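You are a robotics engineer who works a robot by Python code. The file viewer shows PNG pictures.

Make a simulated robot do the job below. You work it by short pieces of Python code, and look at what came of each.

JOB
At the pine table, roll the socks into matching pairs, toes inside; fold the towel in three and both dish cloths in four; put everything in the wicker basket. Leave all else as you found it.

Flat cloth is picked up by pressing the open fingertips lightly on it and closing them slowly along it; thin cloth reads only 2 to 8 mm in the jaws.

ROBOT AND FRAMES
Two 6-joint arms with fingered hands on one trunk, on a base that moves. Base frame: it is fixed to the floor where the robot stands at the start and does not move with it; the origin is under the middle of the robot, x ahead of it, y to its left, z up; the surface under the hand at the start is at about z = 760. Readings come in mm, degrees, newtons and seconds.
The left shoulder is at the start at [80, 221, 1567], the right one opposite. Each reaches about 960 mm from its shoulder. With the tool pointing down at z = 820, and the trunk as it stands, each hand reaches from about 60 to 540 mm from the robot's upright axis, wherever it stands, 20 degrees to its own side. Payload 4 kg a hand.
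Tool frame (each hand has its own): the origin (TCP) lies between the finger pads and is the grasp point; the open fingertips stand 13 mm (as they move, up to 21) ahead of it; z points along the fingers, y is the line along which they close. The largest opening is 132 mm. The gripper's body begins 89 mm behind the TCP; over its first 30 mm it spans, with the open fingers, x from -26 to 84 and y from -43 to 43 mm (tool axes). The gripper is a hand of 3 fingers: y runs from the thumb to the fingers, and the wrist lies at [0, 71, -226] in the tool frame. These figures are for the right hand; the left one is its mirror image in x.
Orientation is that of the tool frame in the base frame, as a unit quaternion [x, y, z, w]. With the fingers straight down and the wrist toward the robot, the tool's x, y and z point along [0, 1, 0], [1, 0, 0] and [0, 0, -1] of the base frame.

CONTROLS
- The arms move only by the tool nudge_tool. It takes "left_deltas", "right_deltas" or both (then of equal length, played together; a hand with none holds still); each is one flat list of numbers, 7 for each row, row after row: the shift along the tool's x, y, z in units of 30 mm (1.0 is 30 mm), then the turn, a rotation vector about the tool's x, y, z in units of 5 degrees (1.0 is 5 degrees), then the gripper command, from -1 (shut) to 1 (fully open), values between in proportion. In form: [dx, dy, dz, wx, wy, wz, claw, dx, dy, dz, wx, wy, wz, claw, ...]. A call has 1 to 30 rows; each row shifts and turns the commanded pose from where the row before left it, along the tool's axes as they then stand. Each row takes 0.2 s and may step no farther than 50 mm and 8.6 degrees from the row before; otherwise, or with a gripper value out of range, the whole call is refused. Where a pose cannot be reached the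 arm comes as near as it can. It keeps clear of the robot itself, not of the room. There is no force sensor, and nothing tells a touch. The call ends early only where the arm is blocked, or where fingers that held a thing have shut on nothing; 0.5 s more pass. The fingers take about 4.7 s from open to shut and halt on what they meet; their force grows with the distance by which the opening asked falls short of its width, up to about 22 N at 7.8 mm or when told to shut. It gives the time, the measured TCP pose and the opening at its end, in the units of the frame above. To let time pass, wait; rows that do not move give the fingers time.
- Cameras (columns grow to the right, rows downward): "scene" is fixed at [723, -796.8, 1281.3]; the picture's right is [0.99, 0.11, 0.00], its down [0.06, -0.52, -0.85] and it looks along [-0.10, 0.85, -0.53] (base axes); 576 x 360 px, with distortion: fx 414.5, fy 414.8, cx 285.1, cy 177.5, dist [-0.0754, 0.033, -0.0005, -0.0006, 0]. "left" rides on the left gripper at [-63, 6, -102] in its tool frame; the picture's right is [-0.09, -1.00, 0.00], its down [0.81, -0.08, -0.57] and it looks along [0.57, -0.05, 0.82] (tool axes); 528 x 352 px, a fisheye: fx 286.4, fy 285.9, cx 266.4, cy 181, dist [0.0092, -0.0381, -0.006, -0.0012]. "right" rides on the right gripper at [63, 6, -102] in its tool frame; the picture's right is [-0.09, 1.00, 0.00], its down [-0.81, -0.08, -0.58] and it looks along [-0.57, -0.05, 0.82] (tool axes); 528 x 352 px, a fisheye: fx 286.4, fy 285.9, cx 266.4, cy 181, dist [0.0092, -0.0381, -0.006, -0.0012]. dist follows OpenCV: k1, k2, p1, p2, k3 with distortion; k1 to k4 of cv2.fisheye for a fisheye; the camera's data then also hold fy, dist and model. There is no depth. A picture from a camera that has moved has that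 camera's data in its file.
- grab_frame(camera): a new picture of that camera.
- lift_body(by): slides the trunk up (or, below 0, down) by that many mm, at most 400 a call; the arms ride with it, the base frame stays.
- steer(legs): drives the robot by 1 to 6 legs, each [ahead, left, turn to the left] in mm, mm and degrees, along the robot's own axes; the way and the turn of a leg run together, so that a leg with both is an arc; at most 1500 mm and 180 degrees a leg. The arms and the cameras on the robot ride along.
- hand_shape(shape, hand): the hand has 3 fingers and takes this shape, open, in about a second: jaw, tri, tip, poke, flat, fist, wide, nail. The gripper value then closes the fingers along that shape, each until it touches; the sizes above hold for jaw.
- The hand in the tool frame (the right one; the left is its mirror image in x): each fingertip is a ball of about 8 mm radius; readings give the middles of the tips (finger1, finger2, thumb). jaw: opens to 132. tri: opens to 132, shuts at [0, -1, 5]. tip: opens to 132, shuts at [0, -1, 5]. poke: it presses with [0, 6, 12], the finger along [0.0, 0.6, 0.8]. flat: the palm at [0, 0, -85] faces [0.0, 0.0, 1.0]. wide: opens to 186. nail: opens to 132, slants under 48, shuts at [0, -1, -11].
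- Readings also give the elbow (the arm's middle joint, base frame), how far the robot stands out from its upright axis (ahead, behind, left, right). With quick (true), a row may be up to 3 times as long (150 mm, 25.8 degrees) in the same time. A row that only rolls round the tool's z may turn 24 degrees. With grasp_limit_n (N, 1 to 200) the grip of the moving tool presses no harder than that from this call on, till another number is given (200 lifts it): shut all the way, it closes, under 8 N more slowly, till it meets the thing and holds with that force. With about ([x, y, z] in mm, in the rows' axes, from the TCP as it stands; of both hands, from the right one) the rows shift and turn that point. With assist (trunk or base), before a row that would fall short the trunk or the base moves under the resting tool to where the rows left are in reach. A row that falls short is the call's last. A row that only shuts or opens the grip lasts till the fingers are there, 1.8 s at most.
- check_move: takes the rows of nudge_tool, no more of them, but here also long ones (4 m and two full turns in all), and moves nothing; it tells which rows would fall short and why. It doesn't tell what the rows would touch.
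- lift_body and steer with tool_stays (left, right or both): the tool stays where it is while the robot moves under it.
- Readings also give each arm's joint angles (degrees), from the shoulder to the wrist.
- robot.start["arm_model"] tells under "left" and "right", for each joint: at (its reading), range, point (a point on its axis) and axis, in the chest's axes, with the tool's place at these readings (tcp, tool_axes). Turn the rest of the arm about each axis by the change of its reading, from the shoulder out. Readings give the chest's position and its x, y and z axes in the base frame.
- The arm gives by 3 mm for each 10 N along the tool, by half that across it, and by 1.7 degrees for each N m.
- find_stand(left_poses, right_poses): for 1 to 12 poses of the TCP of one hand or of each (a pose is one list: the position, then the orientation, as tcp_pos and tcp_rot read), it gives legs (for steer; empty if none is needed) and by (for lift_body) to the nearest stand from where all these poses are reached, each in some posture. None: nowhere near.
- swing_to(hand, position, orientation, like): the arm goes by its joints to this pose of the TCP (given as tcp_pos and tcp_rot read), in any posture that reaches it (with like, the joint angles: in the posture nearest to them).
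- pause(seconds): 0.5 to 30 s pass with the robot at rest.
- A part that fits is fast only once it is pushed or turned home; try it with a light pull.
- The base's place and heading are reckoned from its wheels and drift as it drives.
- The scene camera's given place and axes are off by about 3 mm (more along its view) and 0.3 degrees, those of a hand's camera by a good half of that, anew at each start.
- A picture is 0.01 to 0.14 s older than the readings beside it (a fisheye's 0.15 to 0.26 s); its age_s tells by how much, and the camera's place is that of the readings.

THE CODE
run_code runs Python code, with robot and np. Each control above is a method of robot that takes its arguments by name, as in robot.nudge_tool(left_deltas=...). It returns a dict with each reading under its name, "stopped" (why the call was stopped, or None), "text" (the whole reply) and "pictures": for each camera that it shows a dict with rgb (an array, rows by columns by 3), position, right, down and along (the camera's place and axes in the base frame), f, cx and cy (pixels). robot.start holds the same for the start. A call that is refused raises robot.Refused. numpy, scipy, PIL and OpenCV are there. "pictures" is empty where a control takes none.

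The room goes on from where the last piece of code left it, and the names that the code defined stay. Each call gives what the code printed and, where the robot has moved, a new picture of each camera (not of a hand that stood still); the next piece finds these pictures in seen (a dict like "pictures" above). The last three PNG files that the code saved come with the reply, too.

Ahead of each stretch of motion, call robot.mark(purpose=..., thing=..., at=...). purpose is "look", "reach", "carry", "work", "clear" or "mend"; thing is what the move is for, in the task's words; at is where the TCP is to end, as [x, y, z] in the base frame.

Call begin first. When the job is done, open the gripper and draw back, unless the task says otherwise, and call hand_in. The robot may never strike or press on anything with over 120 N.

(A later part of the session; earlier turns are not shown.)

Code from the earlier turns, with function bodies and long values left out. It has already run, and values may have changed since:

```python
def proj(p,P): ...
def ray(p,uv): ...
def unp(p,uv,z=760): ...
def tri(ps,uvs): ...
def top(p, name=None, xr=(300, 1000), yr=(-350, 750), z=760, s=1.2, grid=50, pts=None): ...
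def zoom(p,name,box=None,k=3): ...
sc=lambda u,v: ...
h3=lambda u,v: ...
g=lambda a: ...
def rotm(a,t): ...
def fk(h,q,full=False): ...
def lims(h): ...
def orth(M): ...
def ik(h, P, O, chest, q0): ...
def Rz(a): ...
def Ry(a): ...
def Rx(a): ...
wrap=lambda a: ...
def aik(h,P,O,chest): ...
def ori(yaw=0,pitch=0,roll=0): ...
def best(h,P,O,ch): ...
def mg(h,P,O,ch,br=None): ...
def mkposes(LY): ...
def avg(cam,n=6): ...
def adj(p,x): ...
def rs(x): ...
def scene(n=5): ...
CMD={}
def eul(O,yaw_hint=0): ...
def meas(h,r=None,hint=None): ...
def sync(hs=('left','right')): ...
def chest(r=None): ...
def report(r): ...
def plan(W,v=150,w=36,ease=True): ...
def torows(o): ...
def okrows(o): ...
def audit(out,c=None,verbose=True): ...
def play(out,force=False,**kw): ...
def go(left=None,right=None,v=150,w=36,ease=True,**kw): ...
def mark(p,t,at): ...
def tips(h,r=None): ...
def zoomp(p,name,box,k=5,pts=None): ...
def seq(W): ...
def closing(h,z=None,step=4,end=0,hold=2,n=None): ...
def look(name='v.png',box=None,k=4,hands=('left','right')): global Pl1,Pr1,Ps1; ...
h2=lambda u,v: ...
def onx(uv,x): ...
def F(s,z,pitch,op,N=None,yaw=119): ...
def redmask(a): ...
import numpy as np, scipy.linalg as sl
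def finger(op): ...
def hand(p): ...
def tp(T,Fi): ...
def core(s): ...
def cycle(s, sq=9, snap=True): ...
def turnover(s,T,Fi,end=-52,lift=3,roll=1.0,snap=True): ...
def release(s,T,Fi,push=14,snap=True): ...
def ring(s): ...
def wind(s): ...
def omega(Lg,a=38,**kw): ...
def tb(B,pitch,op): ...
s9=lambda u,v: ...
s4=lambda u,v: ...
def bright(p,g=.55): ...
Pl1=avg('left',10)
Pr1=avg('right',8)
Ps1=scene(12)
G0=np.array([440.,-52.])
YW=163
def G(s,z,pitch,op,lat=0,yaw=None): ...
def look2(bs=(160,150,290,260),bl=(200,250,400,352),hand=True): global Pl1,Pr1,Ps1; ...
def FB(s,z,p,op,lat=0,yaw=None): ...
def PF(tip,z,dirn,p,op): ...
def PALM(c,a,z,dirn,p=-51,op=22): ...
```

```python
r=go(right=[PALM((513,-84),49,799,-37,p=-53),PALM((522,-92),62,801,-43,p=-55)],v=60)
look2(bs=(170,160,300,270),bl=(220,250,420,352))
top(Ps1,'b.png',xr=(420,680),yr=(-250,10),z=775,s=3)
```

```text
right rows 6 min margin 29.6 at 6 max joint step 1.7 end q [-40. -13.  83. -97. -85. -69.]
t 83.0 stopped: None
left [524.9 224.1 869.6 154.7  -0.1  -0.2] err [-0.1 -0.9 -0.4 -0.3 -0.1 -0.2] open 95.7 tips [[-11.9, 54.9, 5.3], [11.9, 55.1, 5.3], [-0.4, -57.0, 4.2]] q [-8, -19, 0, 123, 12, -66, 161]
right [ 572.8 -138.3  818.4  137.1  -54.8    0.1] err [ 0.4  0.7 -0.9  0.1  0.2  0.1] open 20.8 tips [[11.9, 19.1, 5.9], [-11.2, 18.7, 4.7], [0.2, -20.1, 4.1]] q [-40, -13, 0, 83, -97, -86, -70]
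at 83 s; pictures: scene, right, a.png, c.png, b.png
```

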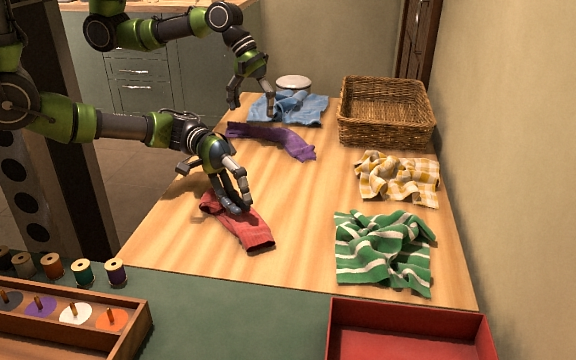

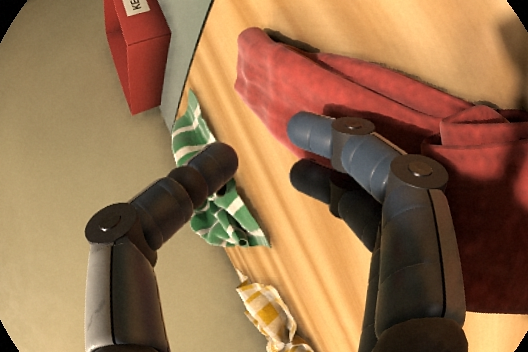

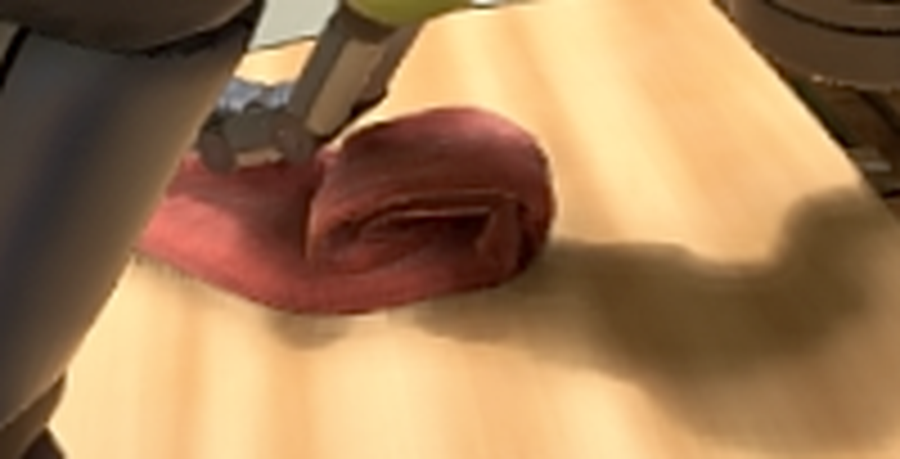

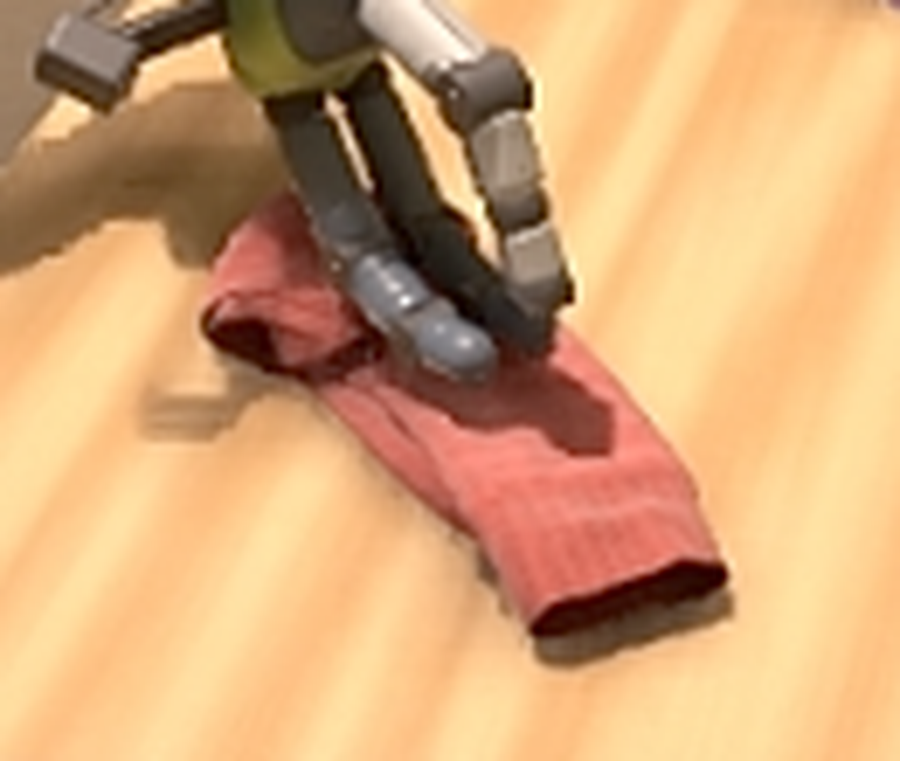

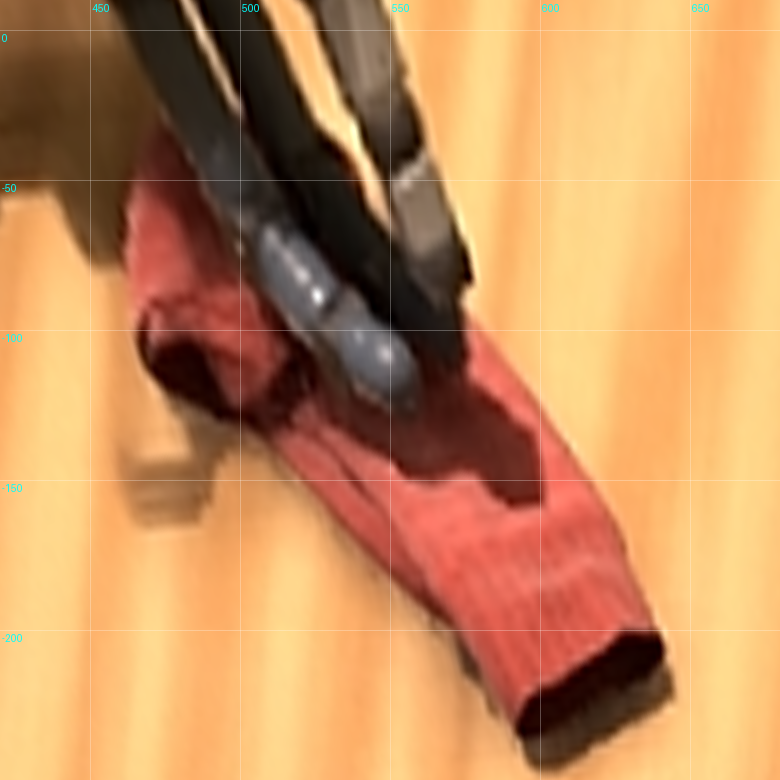

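```python
mark('reach','red socks',(497,-75,790))
r=go(right=[(548,-112,835,145,-38,0,42),(496,-75,828,158,-12,0,74)],v=120)
look2(bs=(170,160,300,270),bl=(220,250,420,352))
top(Pr1,'b.png',xr=(420,680),yr=(-250,10),z=782,s=3,grid=20)
```

```text
right rows 11 min margin 29.6 at 0 max joint step 6.0 end q [ -34.  -25.  117.  -46.  -65. -114.]
t 86.0 stopped: None
left [524.8 224.  869.7 154.7  -0.1  -0.4] err [-0.2 -1.  -0.3 -0.3 -0.1 -0.4] open 95.7 tips [[-11.9, 54.9, 5.3], [11.9, 55.1, 5.3], [-0.4, -57.0, 4.2]] q [-8, -19, 0, 123, 12, -66, 161]
right [496.6 -73.8 827.2 158.2 -12.   -0.3] err [ 0.6  1.2 -0.8  0.2 -0.  -0.3] open 74.4 tips [[11.3, 45.2, 5.7], [-11.9, 45.2, 4.7], [0.5, -45.9, 3.6]] q [-34, -25, 0, 117, -46, -65, -113]
at 86 s; pictures: scene, right, a.png, c.png, b.png
```

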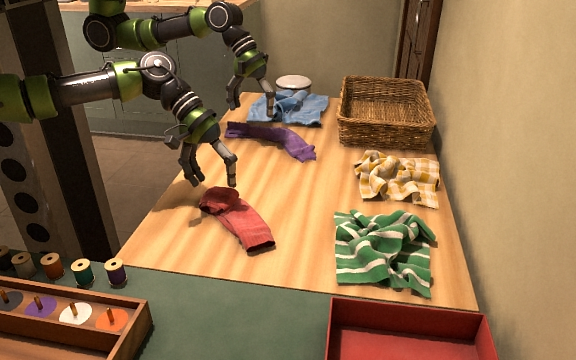

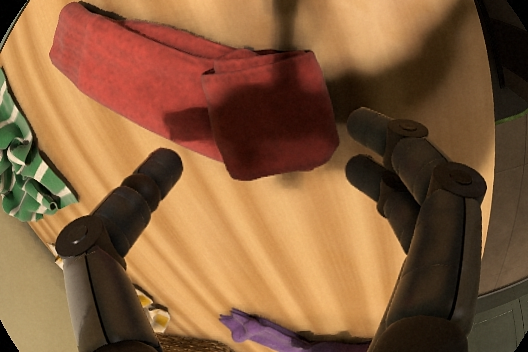

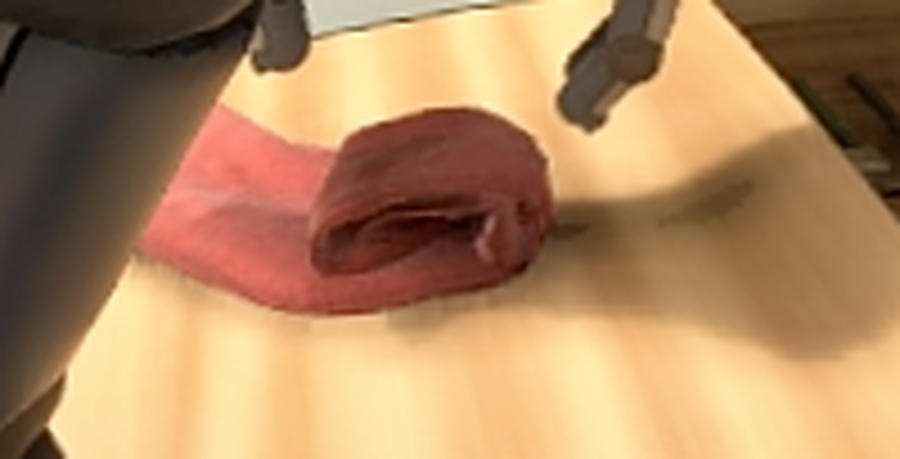

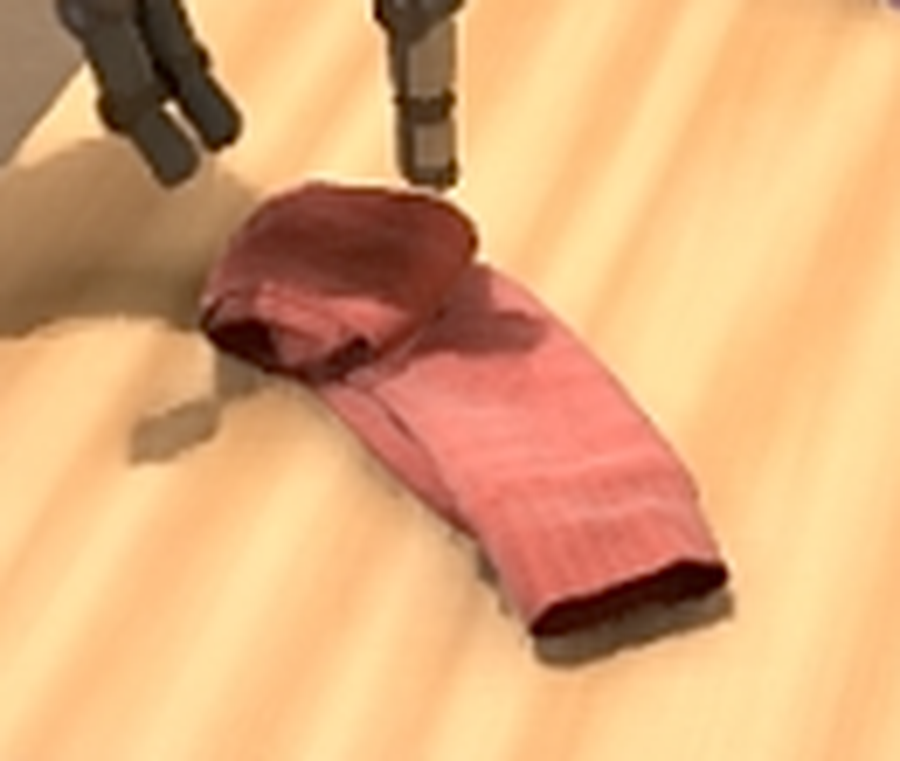

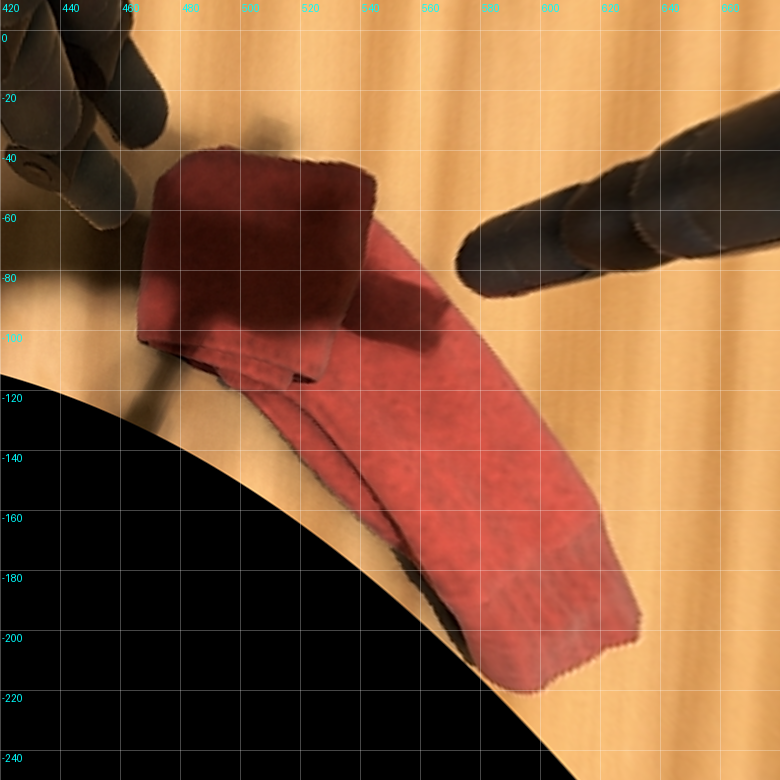

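```python
r=go(right=[PF((459,-67),790,-14,-14,71),PF((459,-67),772,-14,-14,70)],v=[100,70])
mark('work','red socks',(570,-135,820))
r=go(right=[PF((478.7,-72.2),773,-14,-20,36),PF((489.5,-74),802,-22,15,36),PF((512,-76.5),822,-36,54,36)],v=70)
look2(bs=(170,160,300,270),bl=(220,250,420,352))
```

```text
right rows 4 min margin 30.3 at 0 max joint step 6.4 end q [ -32.  -27.  110.  -48.  -51. -114.]
t 87.1 stopped: None
left [524.9 224.1 869.7 154.7  -0.1  -0.4] err [-0.1 -0.9 -0.3 -0.3 -0.1 -0.4] open 95.7 tips [[-11.9, 54.9, 5.3], [11.9, 55.1, 5.3], [-0.4, -57.0, 4.2]] q [-8, -19, 0, 123, 12, -66, 161]
right [498.8 -75.8 786.3 166.2 -14.   -0.1] err [ 0.4  1.  -0.8  0.2  0.  -0.1] open 70.5 tips [[11.8, 42.9, 5.1], [-12.4, 42.5, 4.9], [0.8, -43.4, 4.6]] q [-32, -27, 0, 110, -48, -52, -113]
right rows 21 min margin 17.2 at 21 max joint step 10.8 end q [   2.    9.   77.    8.  -98. -146.]
t 92.1 stopped: None
left [524.9 224.  869.7 154.7  -0.1  -0.4] err [-0.1 -1.  -0.3 -0.3 -0.1 -0.4] open 95.7 tips [[-11.9, 54.9, 5.3], [11.9, 55.1, 5.3], [-0.4, -57.0, 4.2]] q [-8, -20, 0, 123, 12, -65, 161]
right [528.1 -87.3 803.5 144.1  54.   -0.4] err [ 0.6  0.5 -0.3  0.1  0.  -0.4] open 36.1 tips [[11.6, 25.8, 4.7], [-12.6, 26.7, 5.2], [-0.5, -27.4, 4.1]] q [2, 8, 0, 78, 8, -98, -146]
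at 92 s; pictures: scene, right, a.png, b.png, c.png
```

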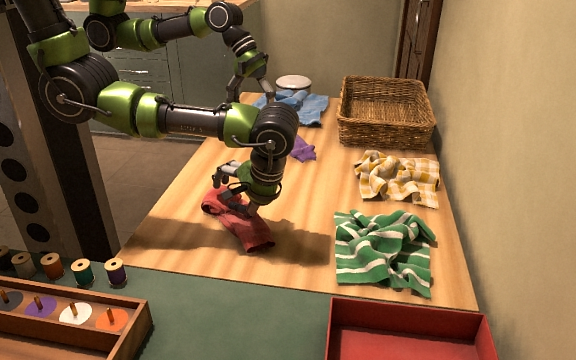

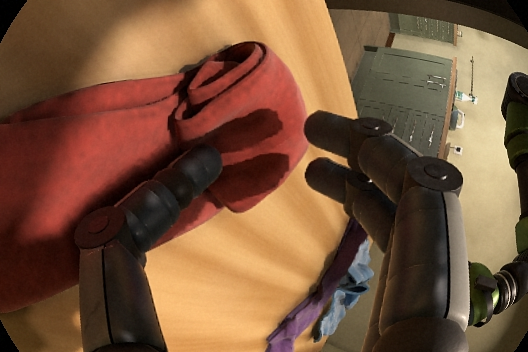

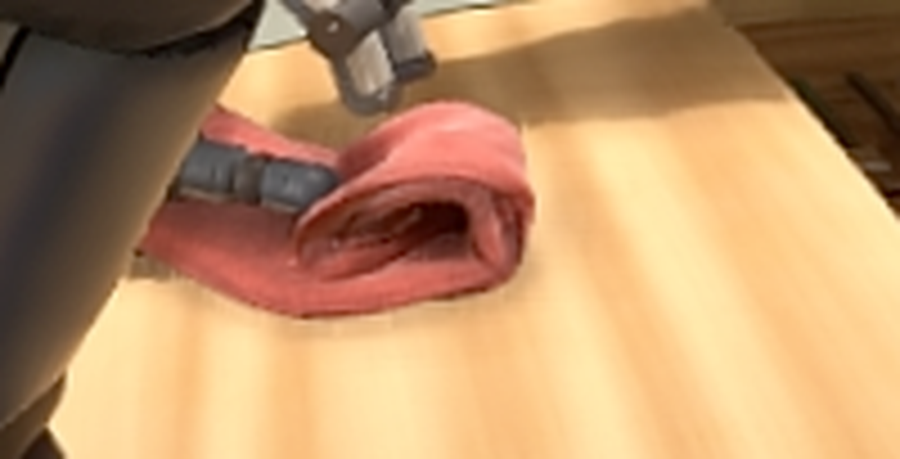

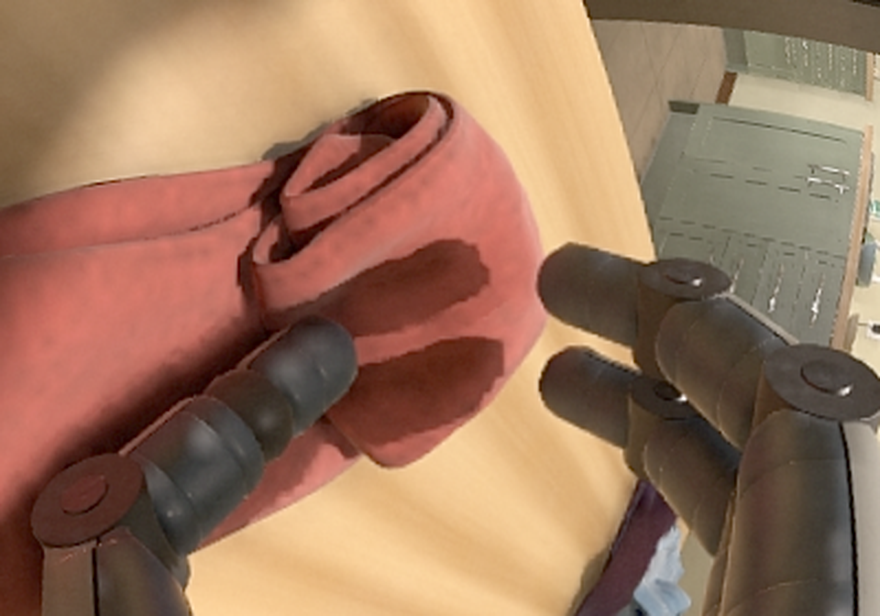

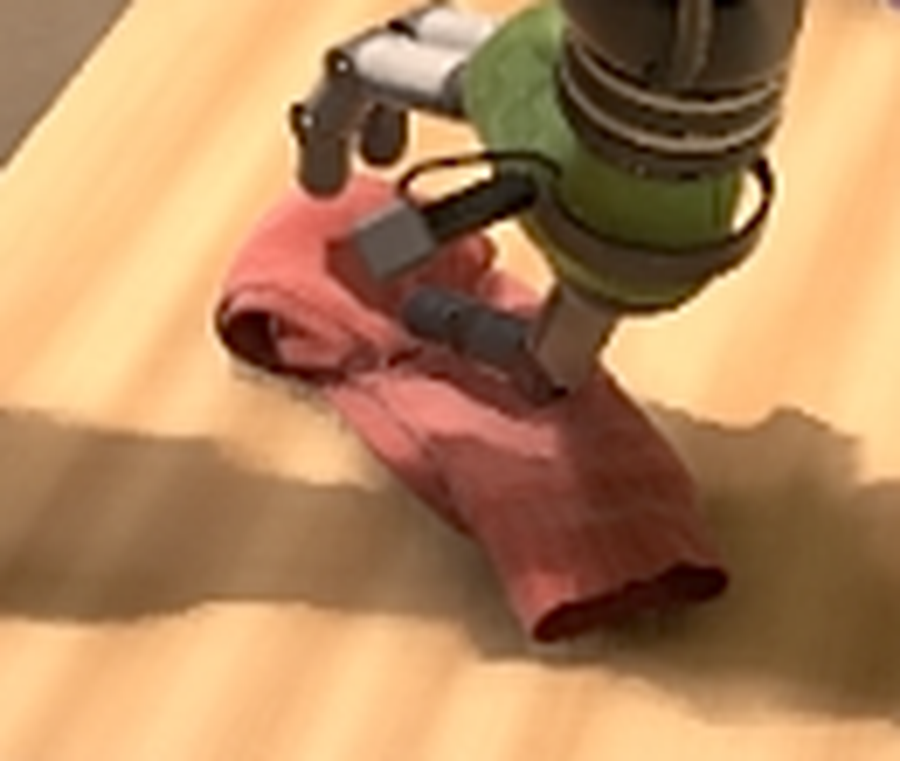

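```python
mark('mend','red socks',(482,-74,785))
r=go(right=[PF((490,-72),830,-25,20,36),PF((461,-70),806,-12,-30,35)],v=120)
look2(bs=(170,160,300,270),bl=(220,250,420,352))
top(Pr1,'b.png',xr=(420,680),yr=(-250,10),z=782,s=3,grid=20)
```

```text
right rows 14 min margin 17.2 at 0 max joint step 11.3 end q [-49. -33. 113. -73. -59. -89.]
t 95.4 stopped: None
left [524.7 223.8 869.7 154.7  -0.1  -0.4] err [-0.3 -1.2 -0.3 -0.3 -0.1 -0.4] open 95.7 tips [[-11.9, 54.9, 5.3], [11.9, 55.1, 5.3], [-0.4, -57.0, 4.2]] q [-8, -19, 0, 123, 12, -66, 161]
right [480.2 -73.3 822.1 168.2 -30.1  -0.2] err [-0.1  0.8 -0.8  0.2 -0.1 -0.2] open 36.1 tips [[11.6, 25.8, 4.7], [-12.6, 26.7, 5.2], [-0.5, -27.4, 4.1]] q [-49, -34, 0, 113, -73, -60, -89]
at 95 s; pictures: scene, right, a.png, c.png, b.png
```

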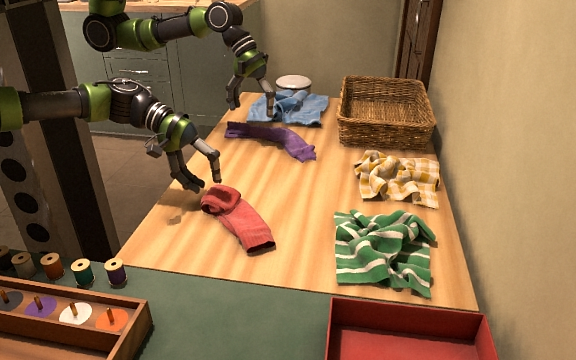

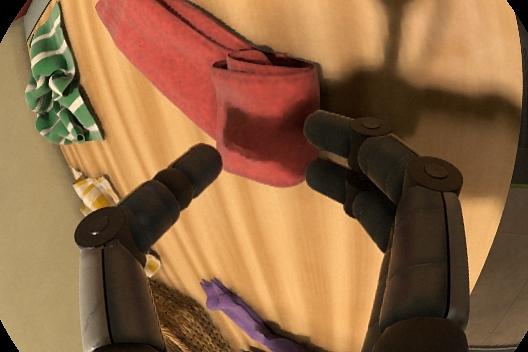

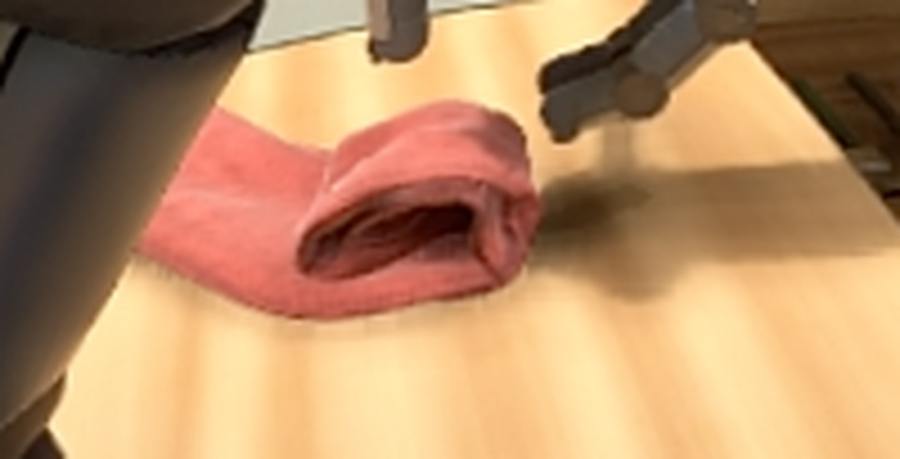

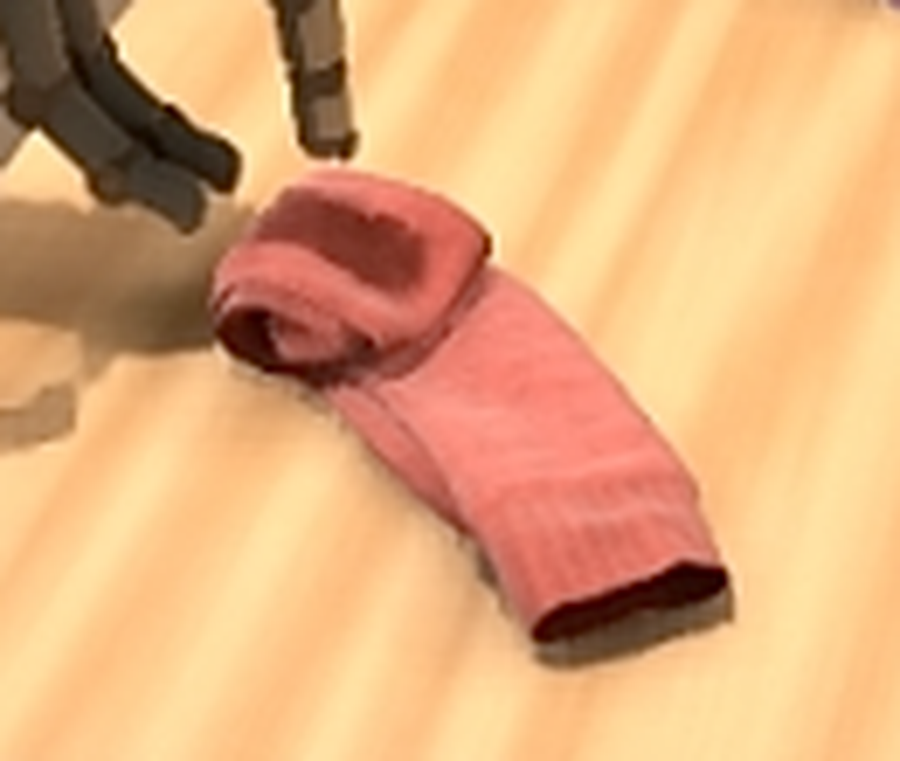

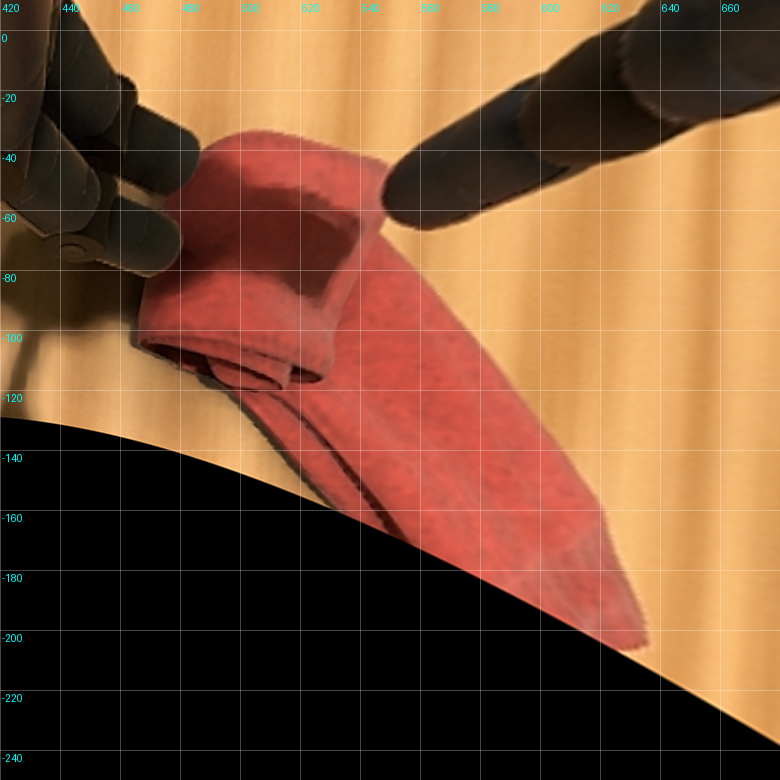

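```python
def PT(x,y,z,dirn,p,op): return (x,y,z,dirn+180,p,0,op)
r=go(right=[PF((460,-72),785,-13,-30,38),PF((461,-72),770.5,-13,-30,38)],v=[90,60])
c=CMD['right'].copy()
r=go(right=[PT(c[0]+2,c[1],c[2]-3,-13,-30,18),PT(c[0]+4,c[1]-1,c[2]-3,-13,-30,0)],grasp_limit_n=10)
mark('work','red socks',(566,-122,800))
r=go(right=[PT(498,-79,810,-18,0,0),PT(532,-92,824,-33,32,0),PT(566,-123,803,-48,54,0)],v=70)
look2(bs=(170,160,300,270),bl=(220,250,420,352))
```

```text
right rows 4 min margin 32.7 at 0 max joint step 2.6 end q [-48. -31. 106. -76. -58. -83.]
t 96.6 stopped: None
left [524.7 223.9 869.7 154.7  -0.1  -0.4] err [-0.3 -1.1 -0.3 -0.3 -0.1 -0.4] open 95.7 tips [[-11.9, 54.9, 5.3], [11.9, 55.1, 5.3], [-0.4, -57.0, 4.2]] q [-8, -19, 0, 123, 12, -66, 161]
right [481.8 -76.  787.9 167.1 -30.   -0.1] err [ 0.4  0.7 -0.3  0.1 -0.  -0.1] open 37.7 tips [[12.4, 26.4, 4.5], [-11.5, 27.8, 4.9], [-0.6, -28.7, 4.2]] q [-49, -32, 0, 106, -76, -59, -83]
right rows 9 min margin 34.7 at 0 max joint step 0.2 end q [-47. -31. 105. -76. -57. -83.]
t 99.1 stopped: None
left [524.7 223.9 869.7 154.7  -0.1  -0.4] err [-0.3 -1.1 -0.3 -0.3 -0.1 -0.4] open 95.7 tips [[-11.9, 54.9, 5.3], [11.9, 55.1, 5.3], [-0.4, -57.0, 4.2]] q [-8, -19, 0, 123, 12, -66, 161]
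right [485.7 -76.2 784.4 167.  -30.   -0.1] err [ 0.3  1.5 -0.8  0.   0.  -0.1] open 13.3 tips [[12.3, 12.4, 5.0], [-12.2, 12.1, 4.3], [-0.1, -10.2, 1.6]] q [-48, -31, 0, 105, -76, -58, -83]
right rows 14 min margin 19.0 at 13 max joint step 13.7 end q [   9.   13.   72.    9.  -96. -141.]
t 102.5 stopped: None
left [524.9 224.  869.6 154.7  -0.1  -0.4] err [-0.1 -1.  -0.4 -0.3 -0.1 -0.4] open 95.7 tips [[-11.9, 54.9, 5.3], [11.9, 55.1, 5.3], [-0.4, -57.0, 4.2]] q [-8, -20, 0, 123, 12, -65, 161]
right [ 566.8 -122.1  802.6  132.4   54.1   -0.4] err [ 0.8  0.9 -0.4  0.4  0.1 -0.4] open 8.3 tips [[12.0, 10.8, 5.1], [-11.5, 10.7, 5.1], [0.4, -8.3, 1.9]] q [9, 12, 0, 73, 9, -96, -141]
at 103 s; pictures: scene, right, a.png, b.png, c.png
```

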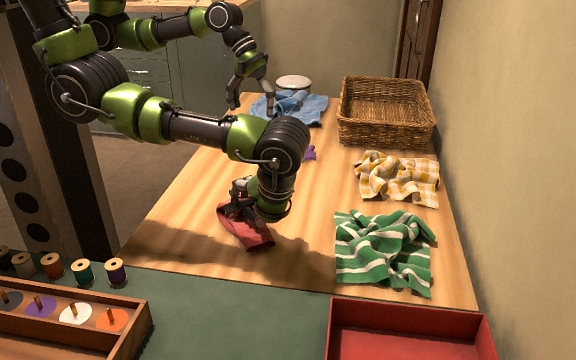

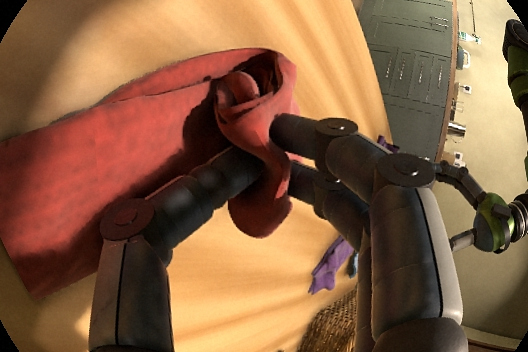

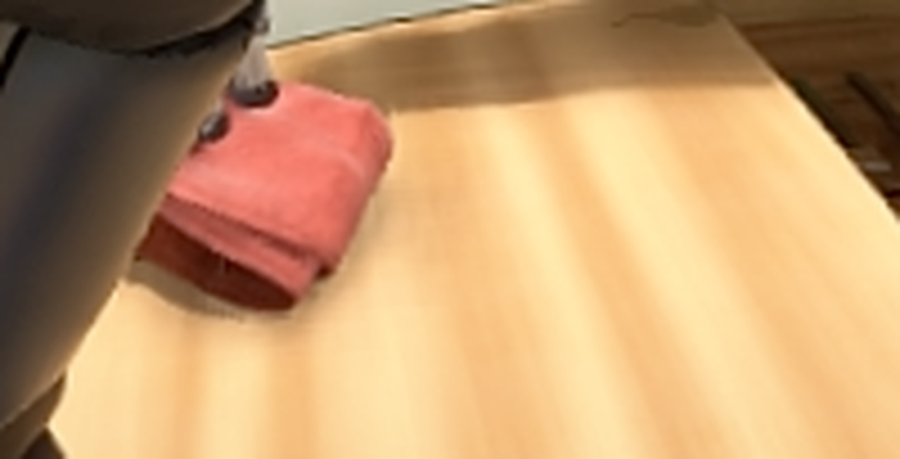

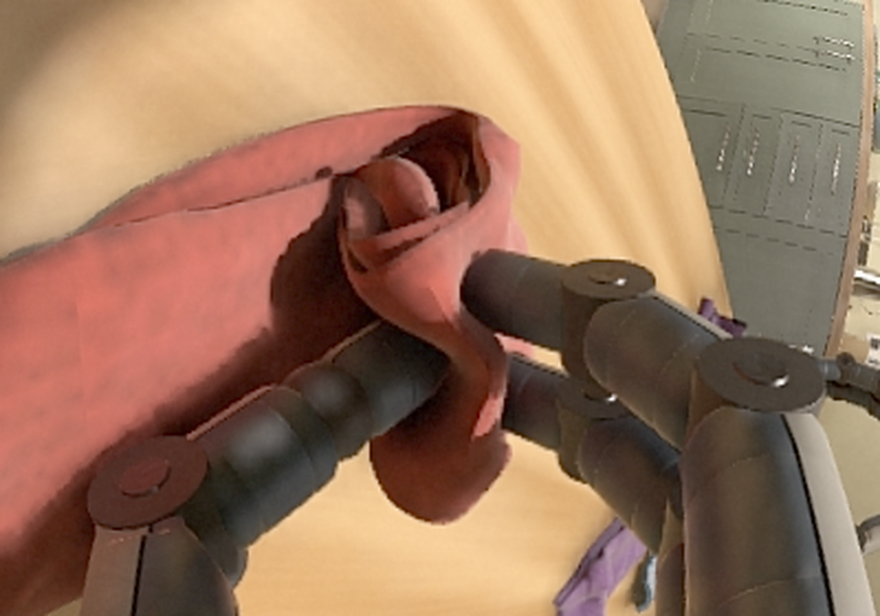

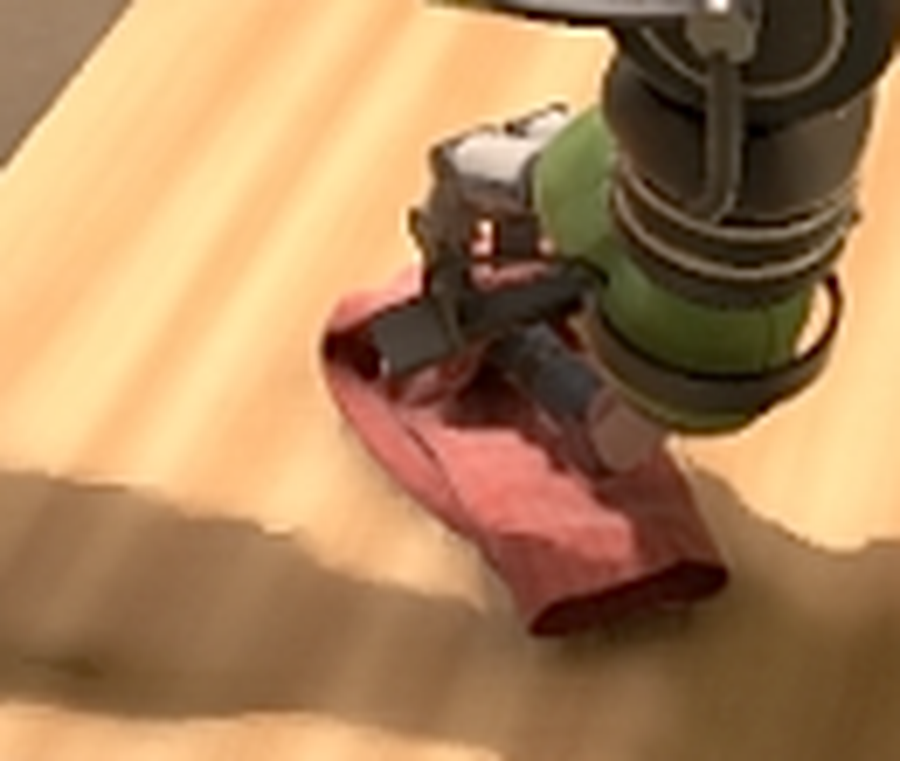

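```python
r=go(right=[PF((561,-116),801,-50,38,0),PF((561,-116),795,-50,24,0),PF((561,-116),795,-50,14,22),PF((561,-116),798,-50,0,38),PF((545,-100),826,-48,-15,39),PF((514,-68),815,-45,-30,39)],v=[60,60,60,60,100,100])
look2(bs=(180,170,300,270),bl=(240,250,420,352))
top(Pr1,'b.png',xr=(460,700),yr=(-260,-20),z=782,s=3,grid=20)
```

```text
right rows 18 min margin 19.3 at 0 max joint step 8.0 end q [-44. -15. 103. -70. -89. -88.]
t 106.9 stopped: None
left [525.  224.2 869.5 154.7  -0.1  -0.2] err [ 0.  -0.8 -0.5 -0.3 -0.1 -0.2] open 95.7 tips [[-11.9, 54.9, 5.3], [11.9, 55.1, 5.3], [-0.4, -57.0, 4.2]] q [-8, -19, 0, 123, 12, -66, 161]
right [529.9 -82.1 831.9 135.2 -30.1   0.1] err [ 0.8  1.  -1.   0.2 -0.1  0.1] open 37.7 tips [[11.8, 27.8, 5.5], [-12.2, 26.4, 4.6], [0.2, -28.1, 4.6]] q [-45, -16, 0, 103, -70, -89, -88]
at 107 s; pictures: scene, right, a.png, c.png, b.png
```

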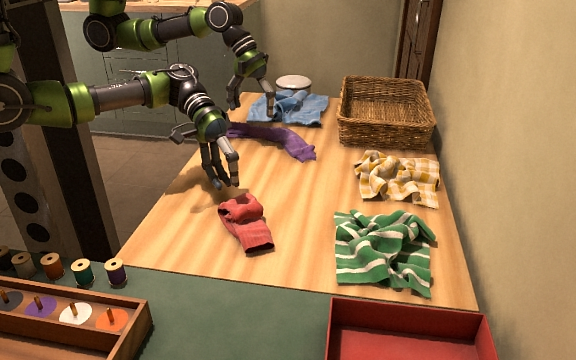

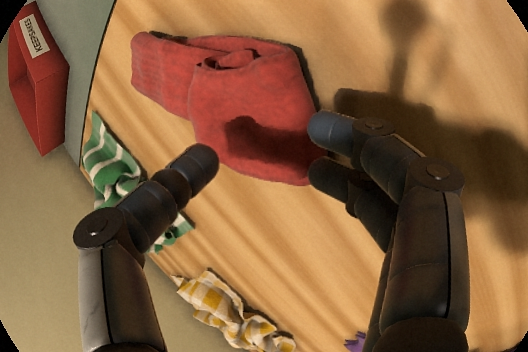

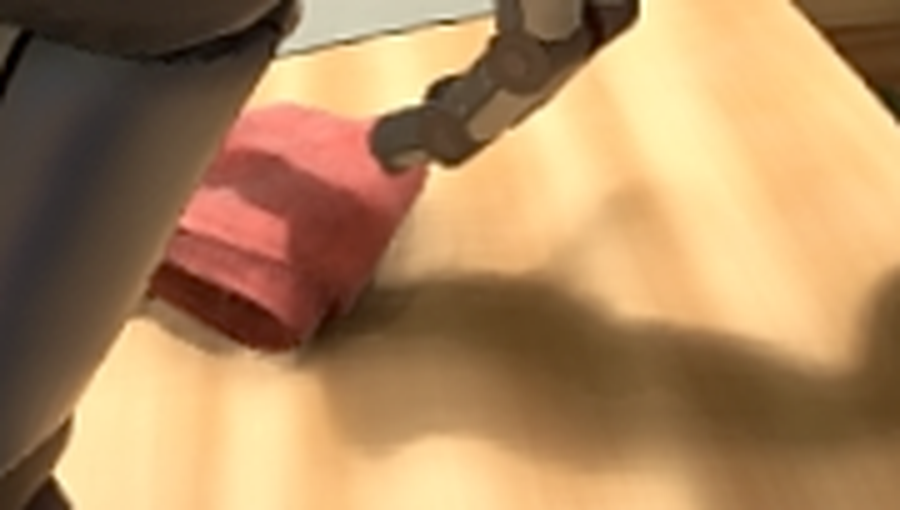

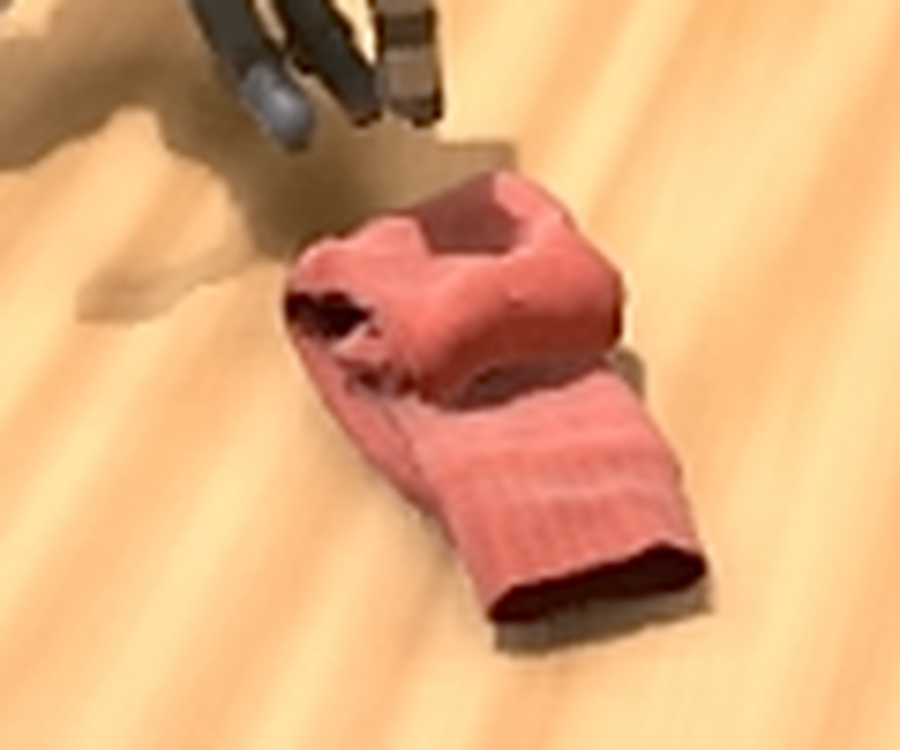

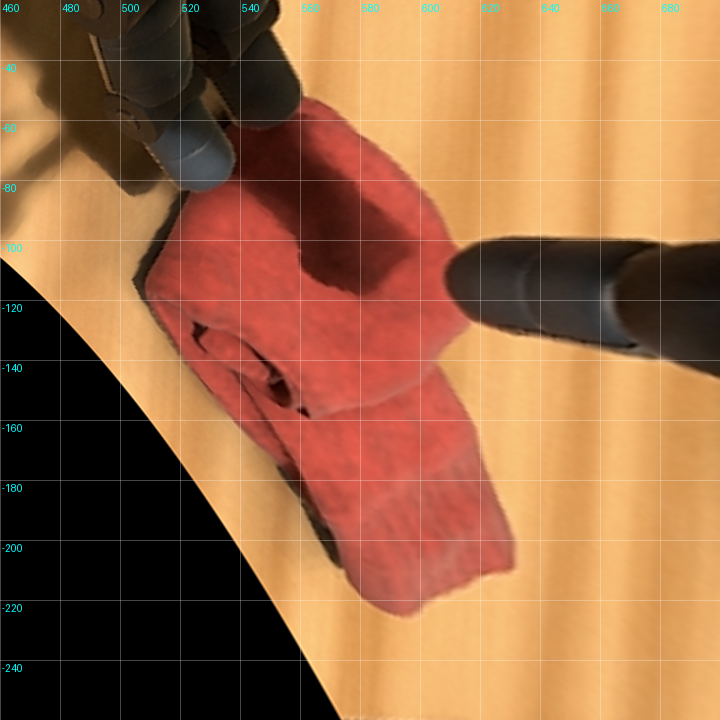

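```python
mark('mend','red socks',(486,-77,786))
r=go(right=[PT(556,-104,838,-50,0,36),PT(583,-134,818,-53,25,36),PT(583,-134,792,-53,25,36)],v=[110,110,60])
r=go(right=[PT(582,-133,790,-53,25,18),PT(581,-132,789,-53,25,0)],grasp_limit_n=10)
r=go(right=[PT(570,-120,814,-47,18,0),PT(532,-92,828,-33,-2,0),PT(497,-79,810,-18,-22,0),PT(484,-76,787,-13,-30,0)],v=80)
look2(bs=(170,160,300,270),bl=(220,250,420,352))
```

```text
right rows 13 min margin 26.5 at 9 max joint step 8.1 end q [   1.    2.   91.  -12.  -84. -127.]
t 110.0 stopped: None
left [525.  224.  869.5 154.7  -0.1  -0.2] err [ 0.  -1.  -0.5 -0.3 -0.1 -0.2] open 95.7 tips [[-11.9, 54.9, 5.3], [11.9, 55.1, 5.3], [-0.4, -57.0, 4.2]] q [-8, -19, 0, 123, 12, -66, 161]
right [ 583.3 -133.   791.6  127.1   24.9    0.1] err [ 0.3  1.  -0.4  0.1 -0.1  0.1] open 35.6 tips [[11.8, 25.6, 4.9], [-11.5, 25.8, 4.9], [0.2, -28.1, 4.6]] q [1, 1, 0, 92, -12, -84, -127]
right rows 8 min margin 31.0 at 0 max joint step 0.1 end q [   0.    1.   91.  -12.  -84. -127.]
t 113.0 stopped: None
left [525.1 224.1 869.5 154.7  -0.1  -0.2] err [ 0.1 -0.9 -0.5 -0.3 -0.1 -0.2] open 95.7 tips [[-11.9, 54.9, 5.3], [11.9, 55.1, 5.3], [-0.4, -57.0, 4.2]] q [-8, -19, 0, 123, 12, -66, 161]
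right [ 582.1 -131.4  788.2  127.1   24.9    0.1] err [ 1.1  0.6 -0.8  0.1 -0.1  0.1] open 10.9 tips [[12.6, 11.0, 4.4], [-12.6, 12.5, 3.6], [0.7, -7.6, 2.5]] q [0, 1, 0, 92, -12, -84, -127]
right rows 12 min margin 30.5 at 2 max joint step 9.3 end q [-48. -31. 105. -76. -58. -83.]
t 116.0 stopped: None
left [524.7 223.9 869.7 154.7  -0.1  -0.4] err [-0.3 -1.1 -0.3 -0.3 -0.1 -0.4] open 95.7 tips [[-11.9, 54.9, 5.3], [11.9, 55.1, 5.3], [-0.4, -57.0, 4.2]] q [-8, -19, 0, 123, 12, -66, 161]
right [484.3 -74.9 786.9 167.1 -29.9  -0. ] err [ 0.3  1.1 -0.1  0.1  0.1 -0. ] open 8.8 tips [[11.5, 10.3, 3.4], [-12.4, 10.4, 3.9], [0.7, -7.6, 2.5]] q [-48, -31, 0, 105, -76, -58, -84]
at 116 s; pictures: scene, right, a.png, b.png, c.png
```

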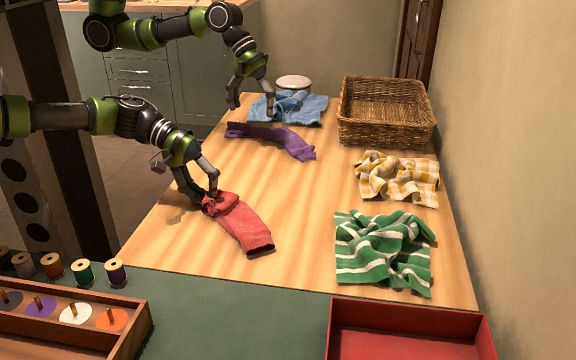

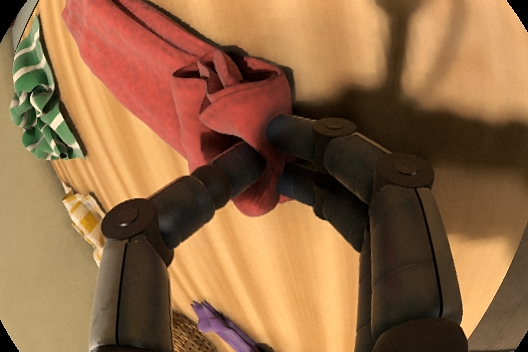

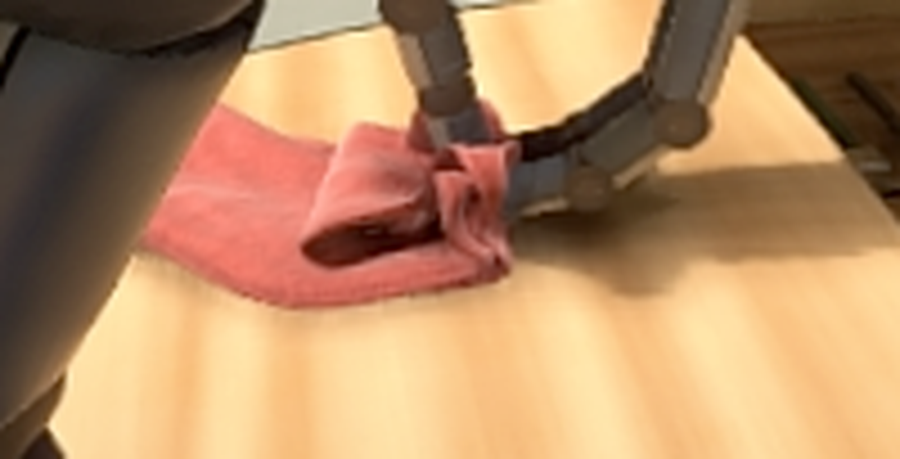

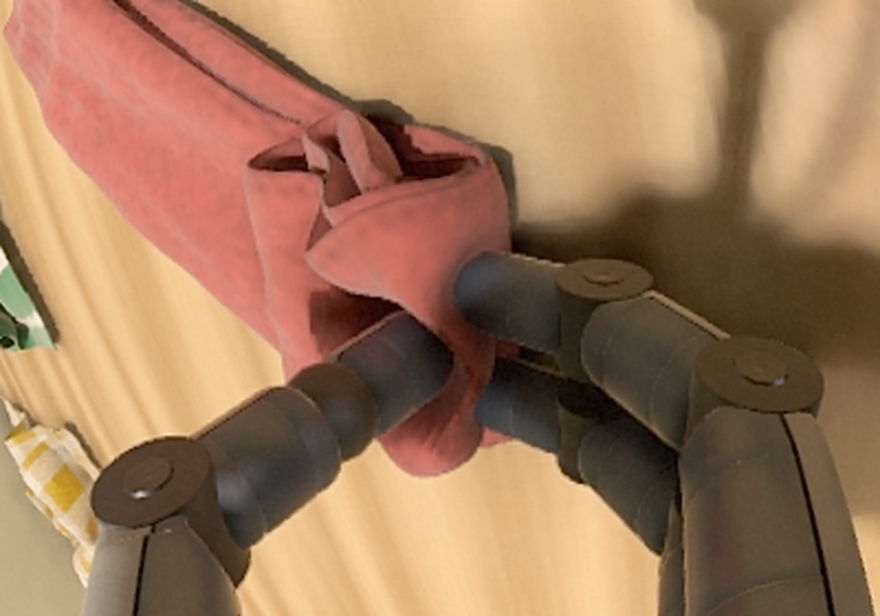

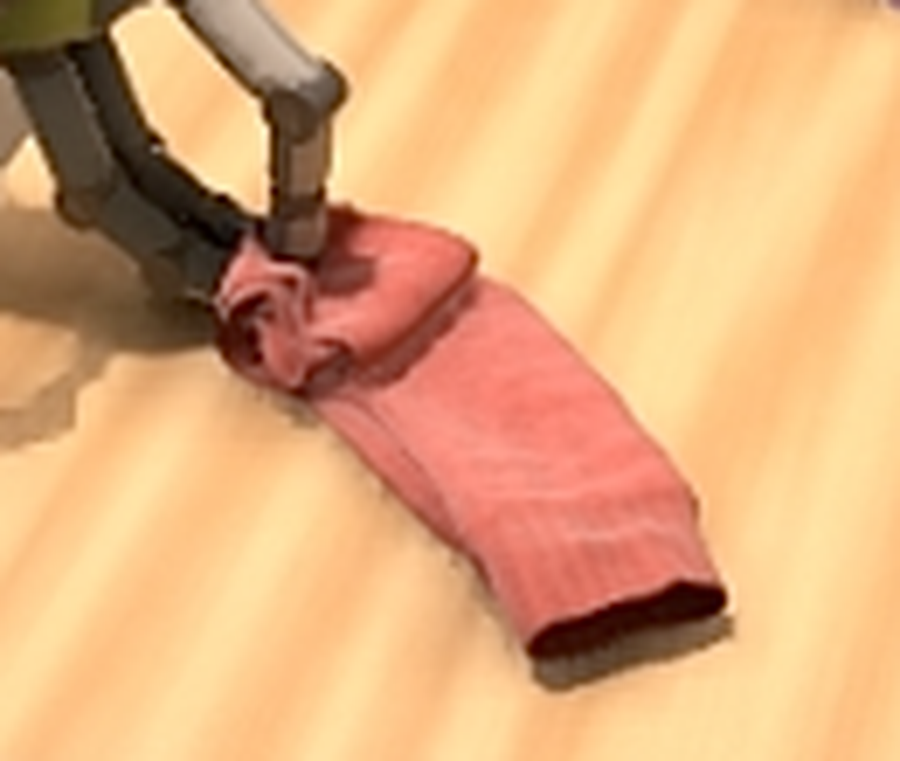

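```python
r=go(right=[PT(484,-76,789,-13,-27,30),PT(490,-77,815,-13,-15,36),PT(528,-85,822,-15,25,34)],v=[60,90,90])
look2(bs=(185,175,265,240),bl=(240,260,380,352))
top(Pr1,'b.png',xr=(440,620),yr=(-180,0),z=782,s=4.5,grid=20)
```

```text
right rows 15 min margin 16.8 at 15 max joint step 16.7 end q [ -10.   -4.  103.   -6.  -85. -155.]
t 119.5 stopped: None
left [525.3 224.1 869.4 154.7  -0.1  -0.2] err [ 0.3 -0.9 -0.6 -0.3 -0.1 -0.2] open 95.7 tips [[-11.9, 54.9, 5.3], [11.9, 55.1, 5.3], [-0.4, -57.0, 4.2]] q [-8, -19, 0, 123, 12, -65, 161]
right [528.5 -83.7 820.8 165.1  25.1  -0.2] err [ 0.5  1.3 -1.2  0.1  0.1 -0.2] open 34.1 tips [[11.8, 25.6, 5.1], [-12.0, 24.4, 5.1], [0.5, -26.5, 3.6]] q [-10, -4, 0, 103, -6, -85, -155]
at 119 s; pictures: scene, right, a.png, c.png, b.png
```

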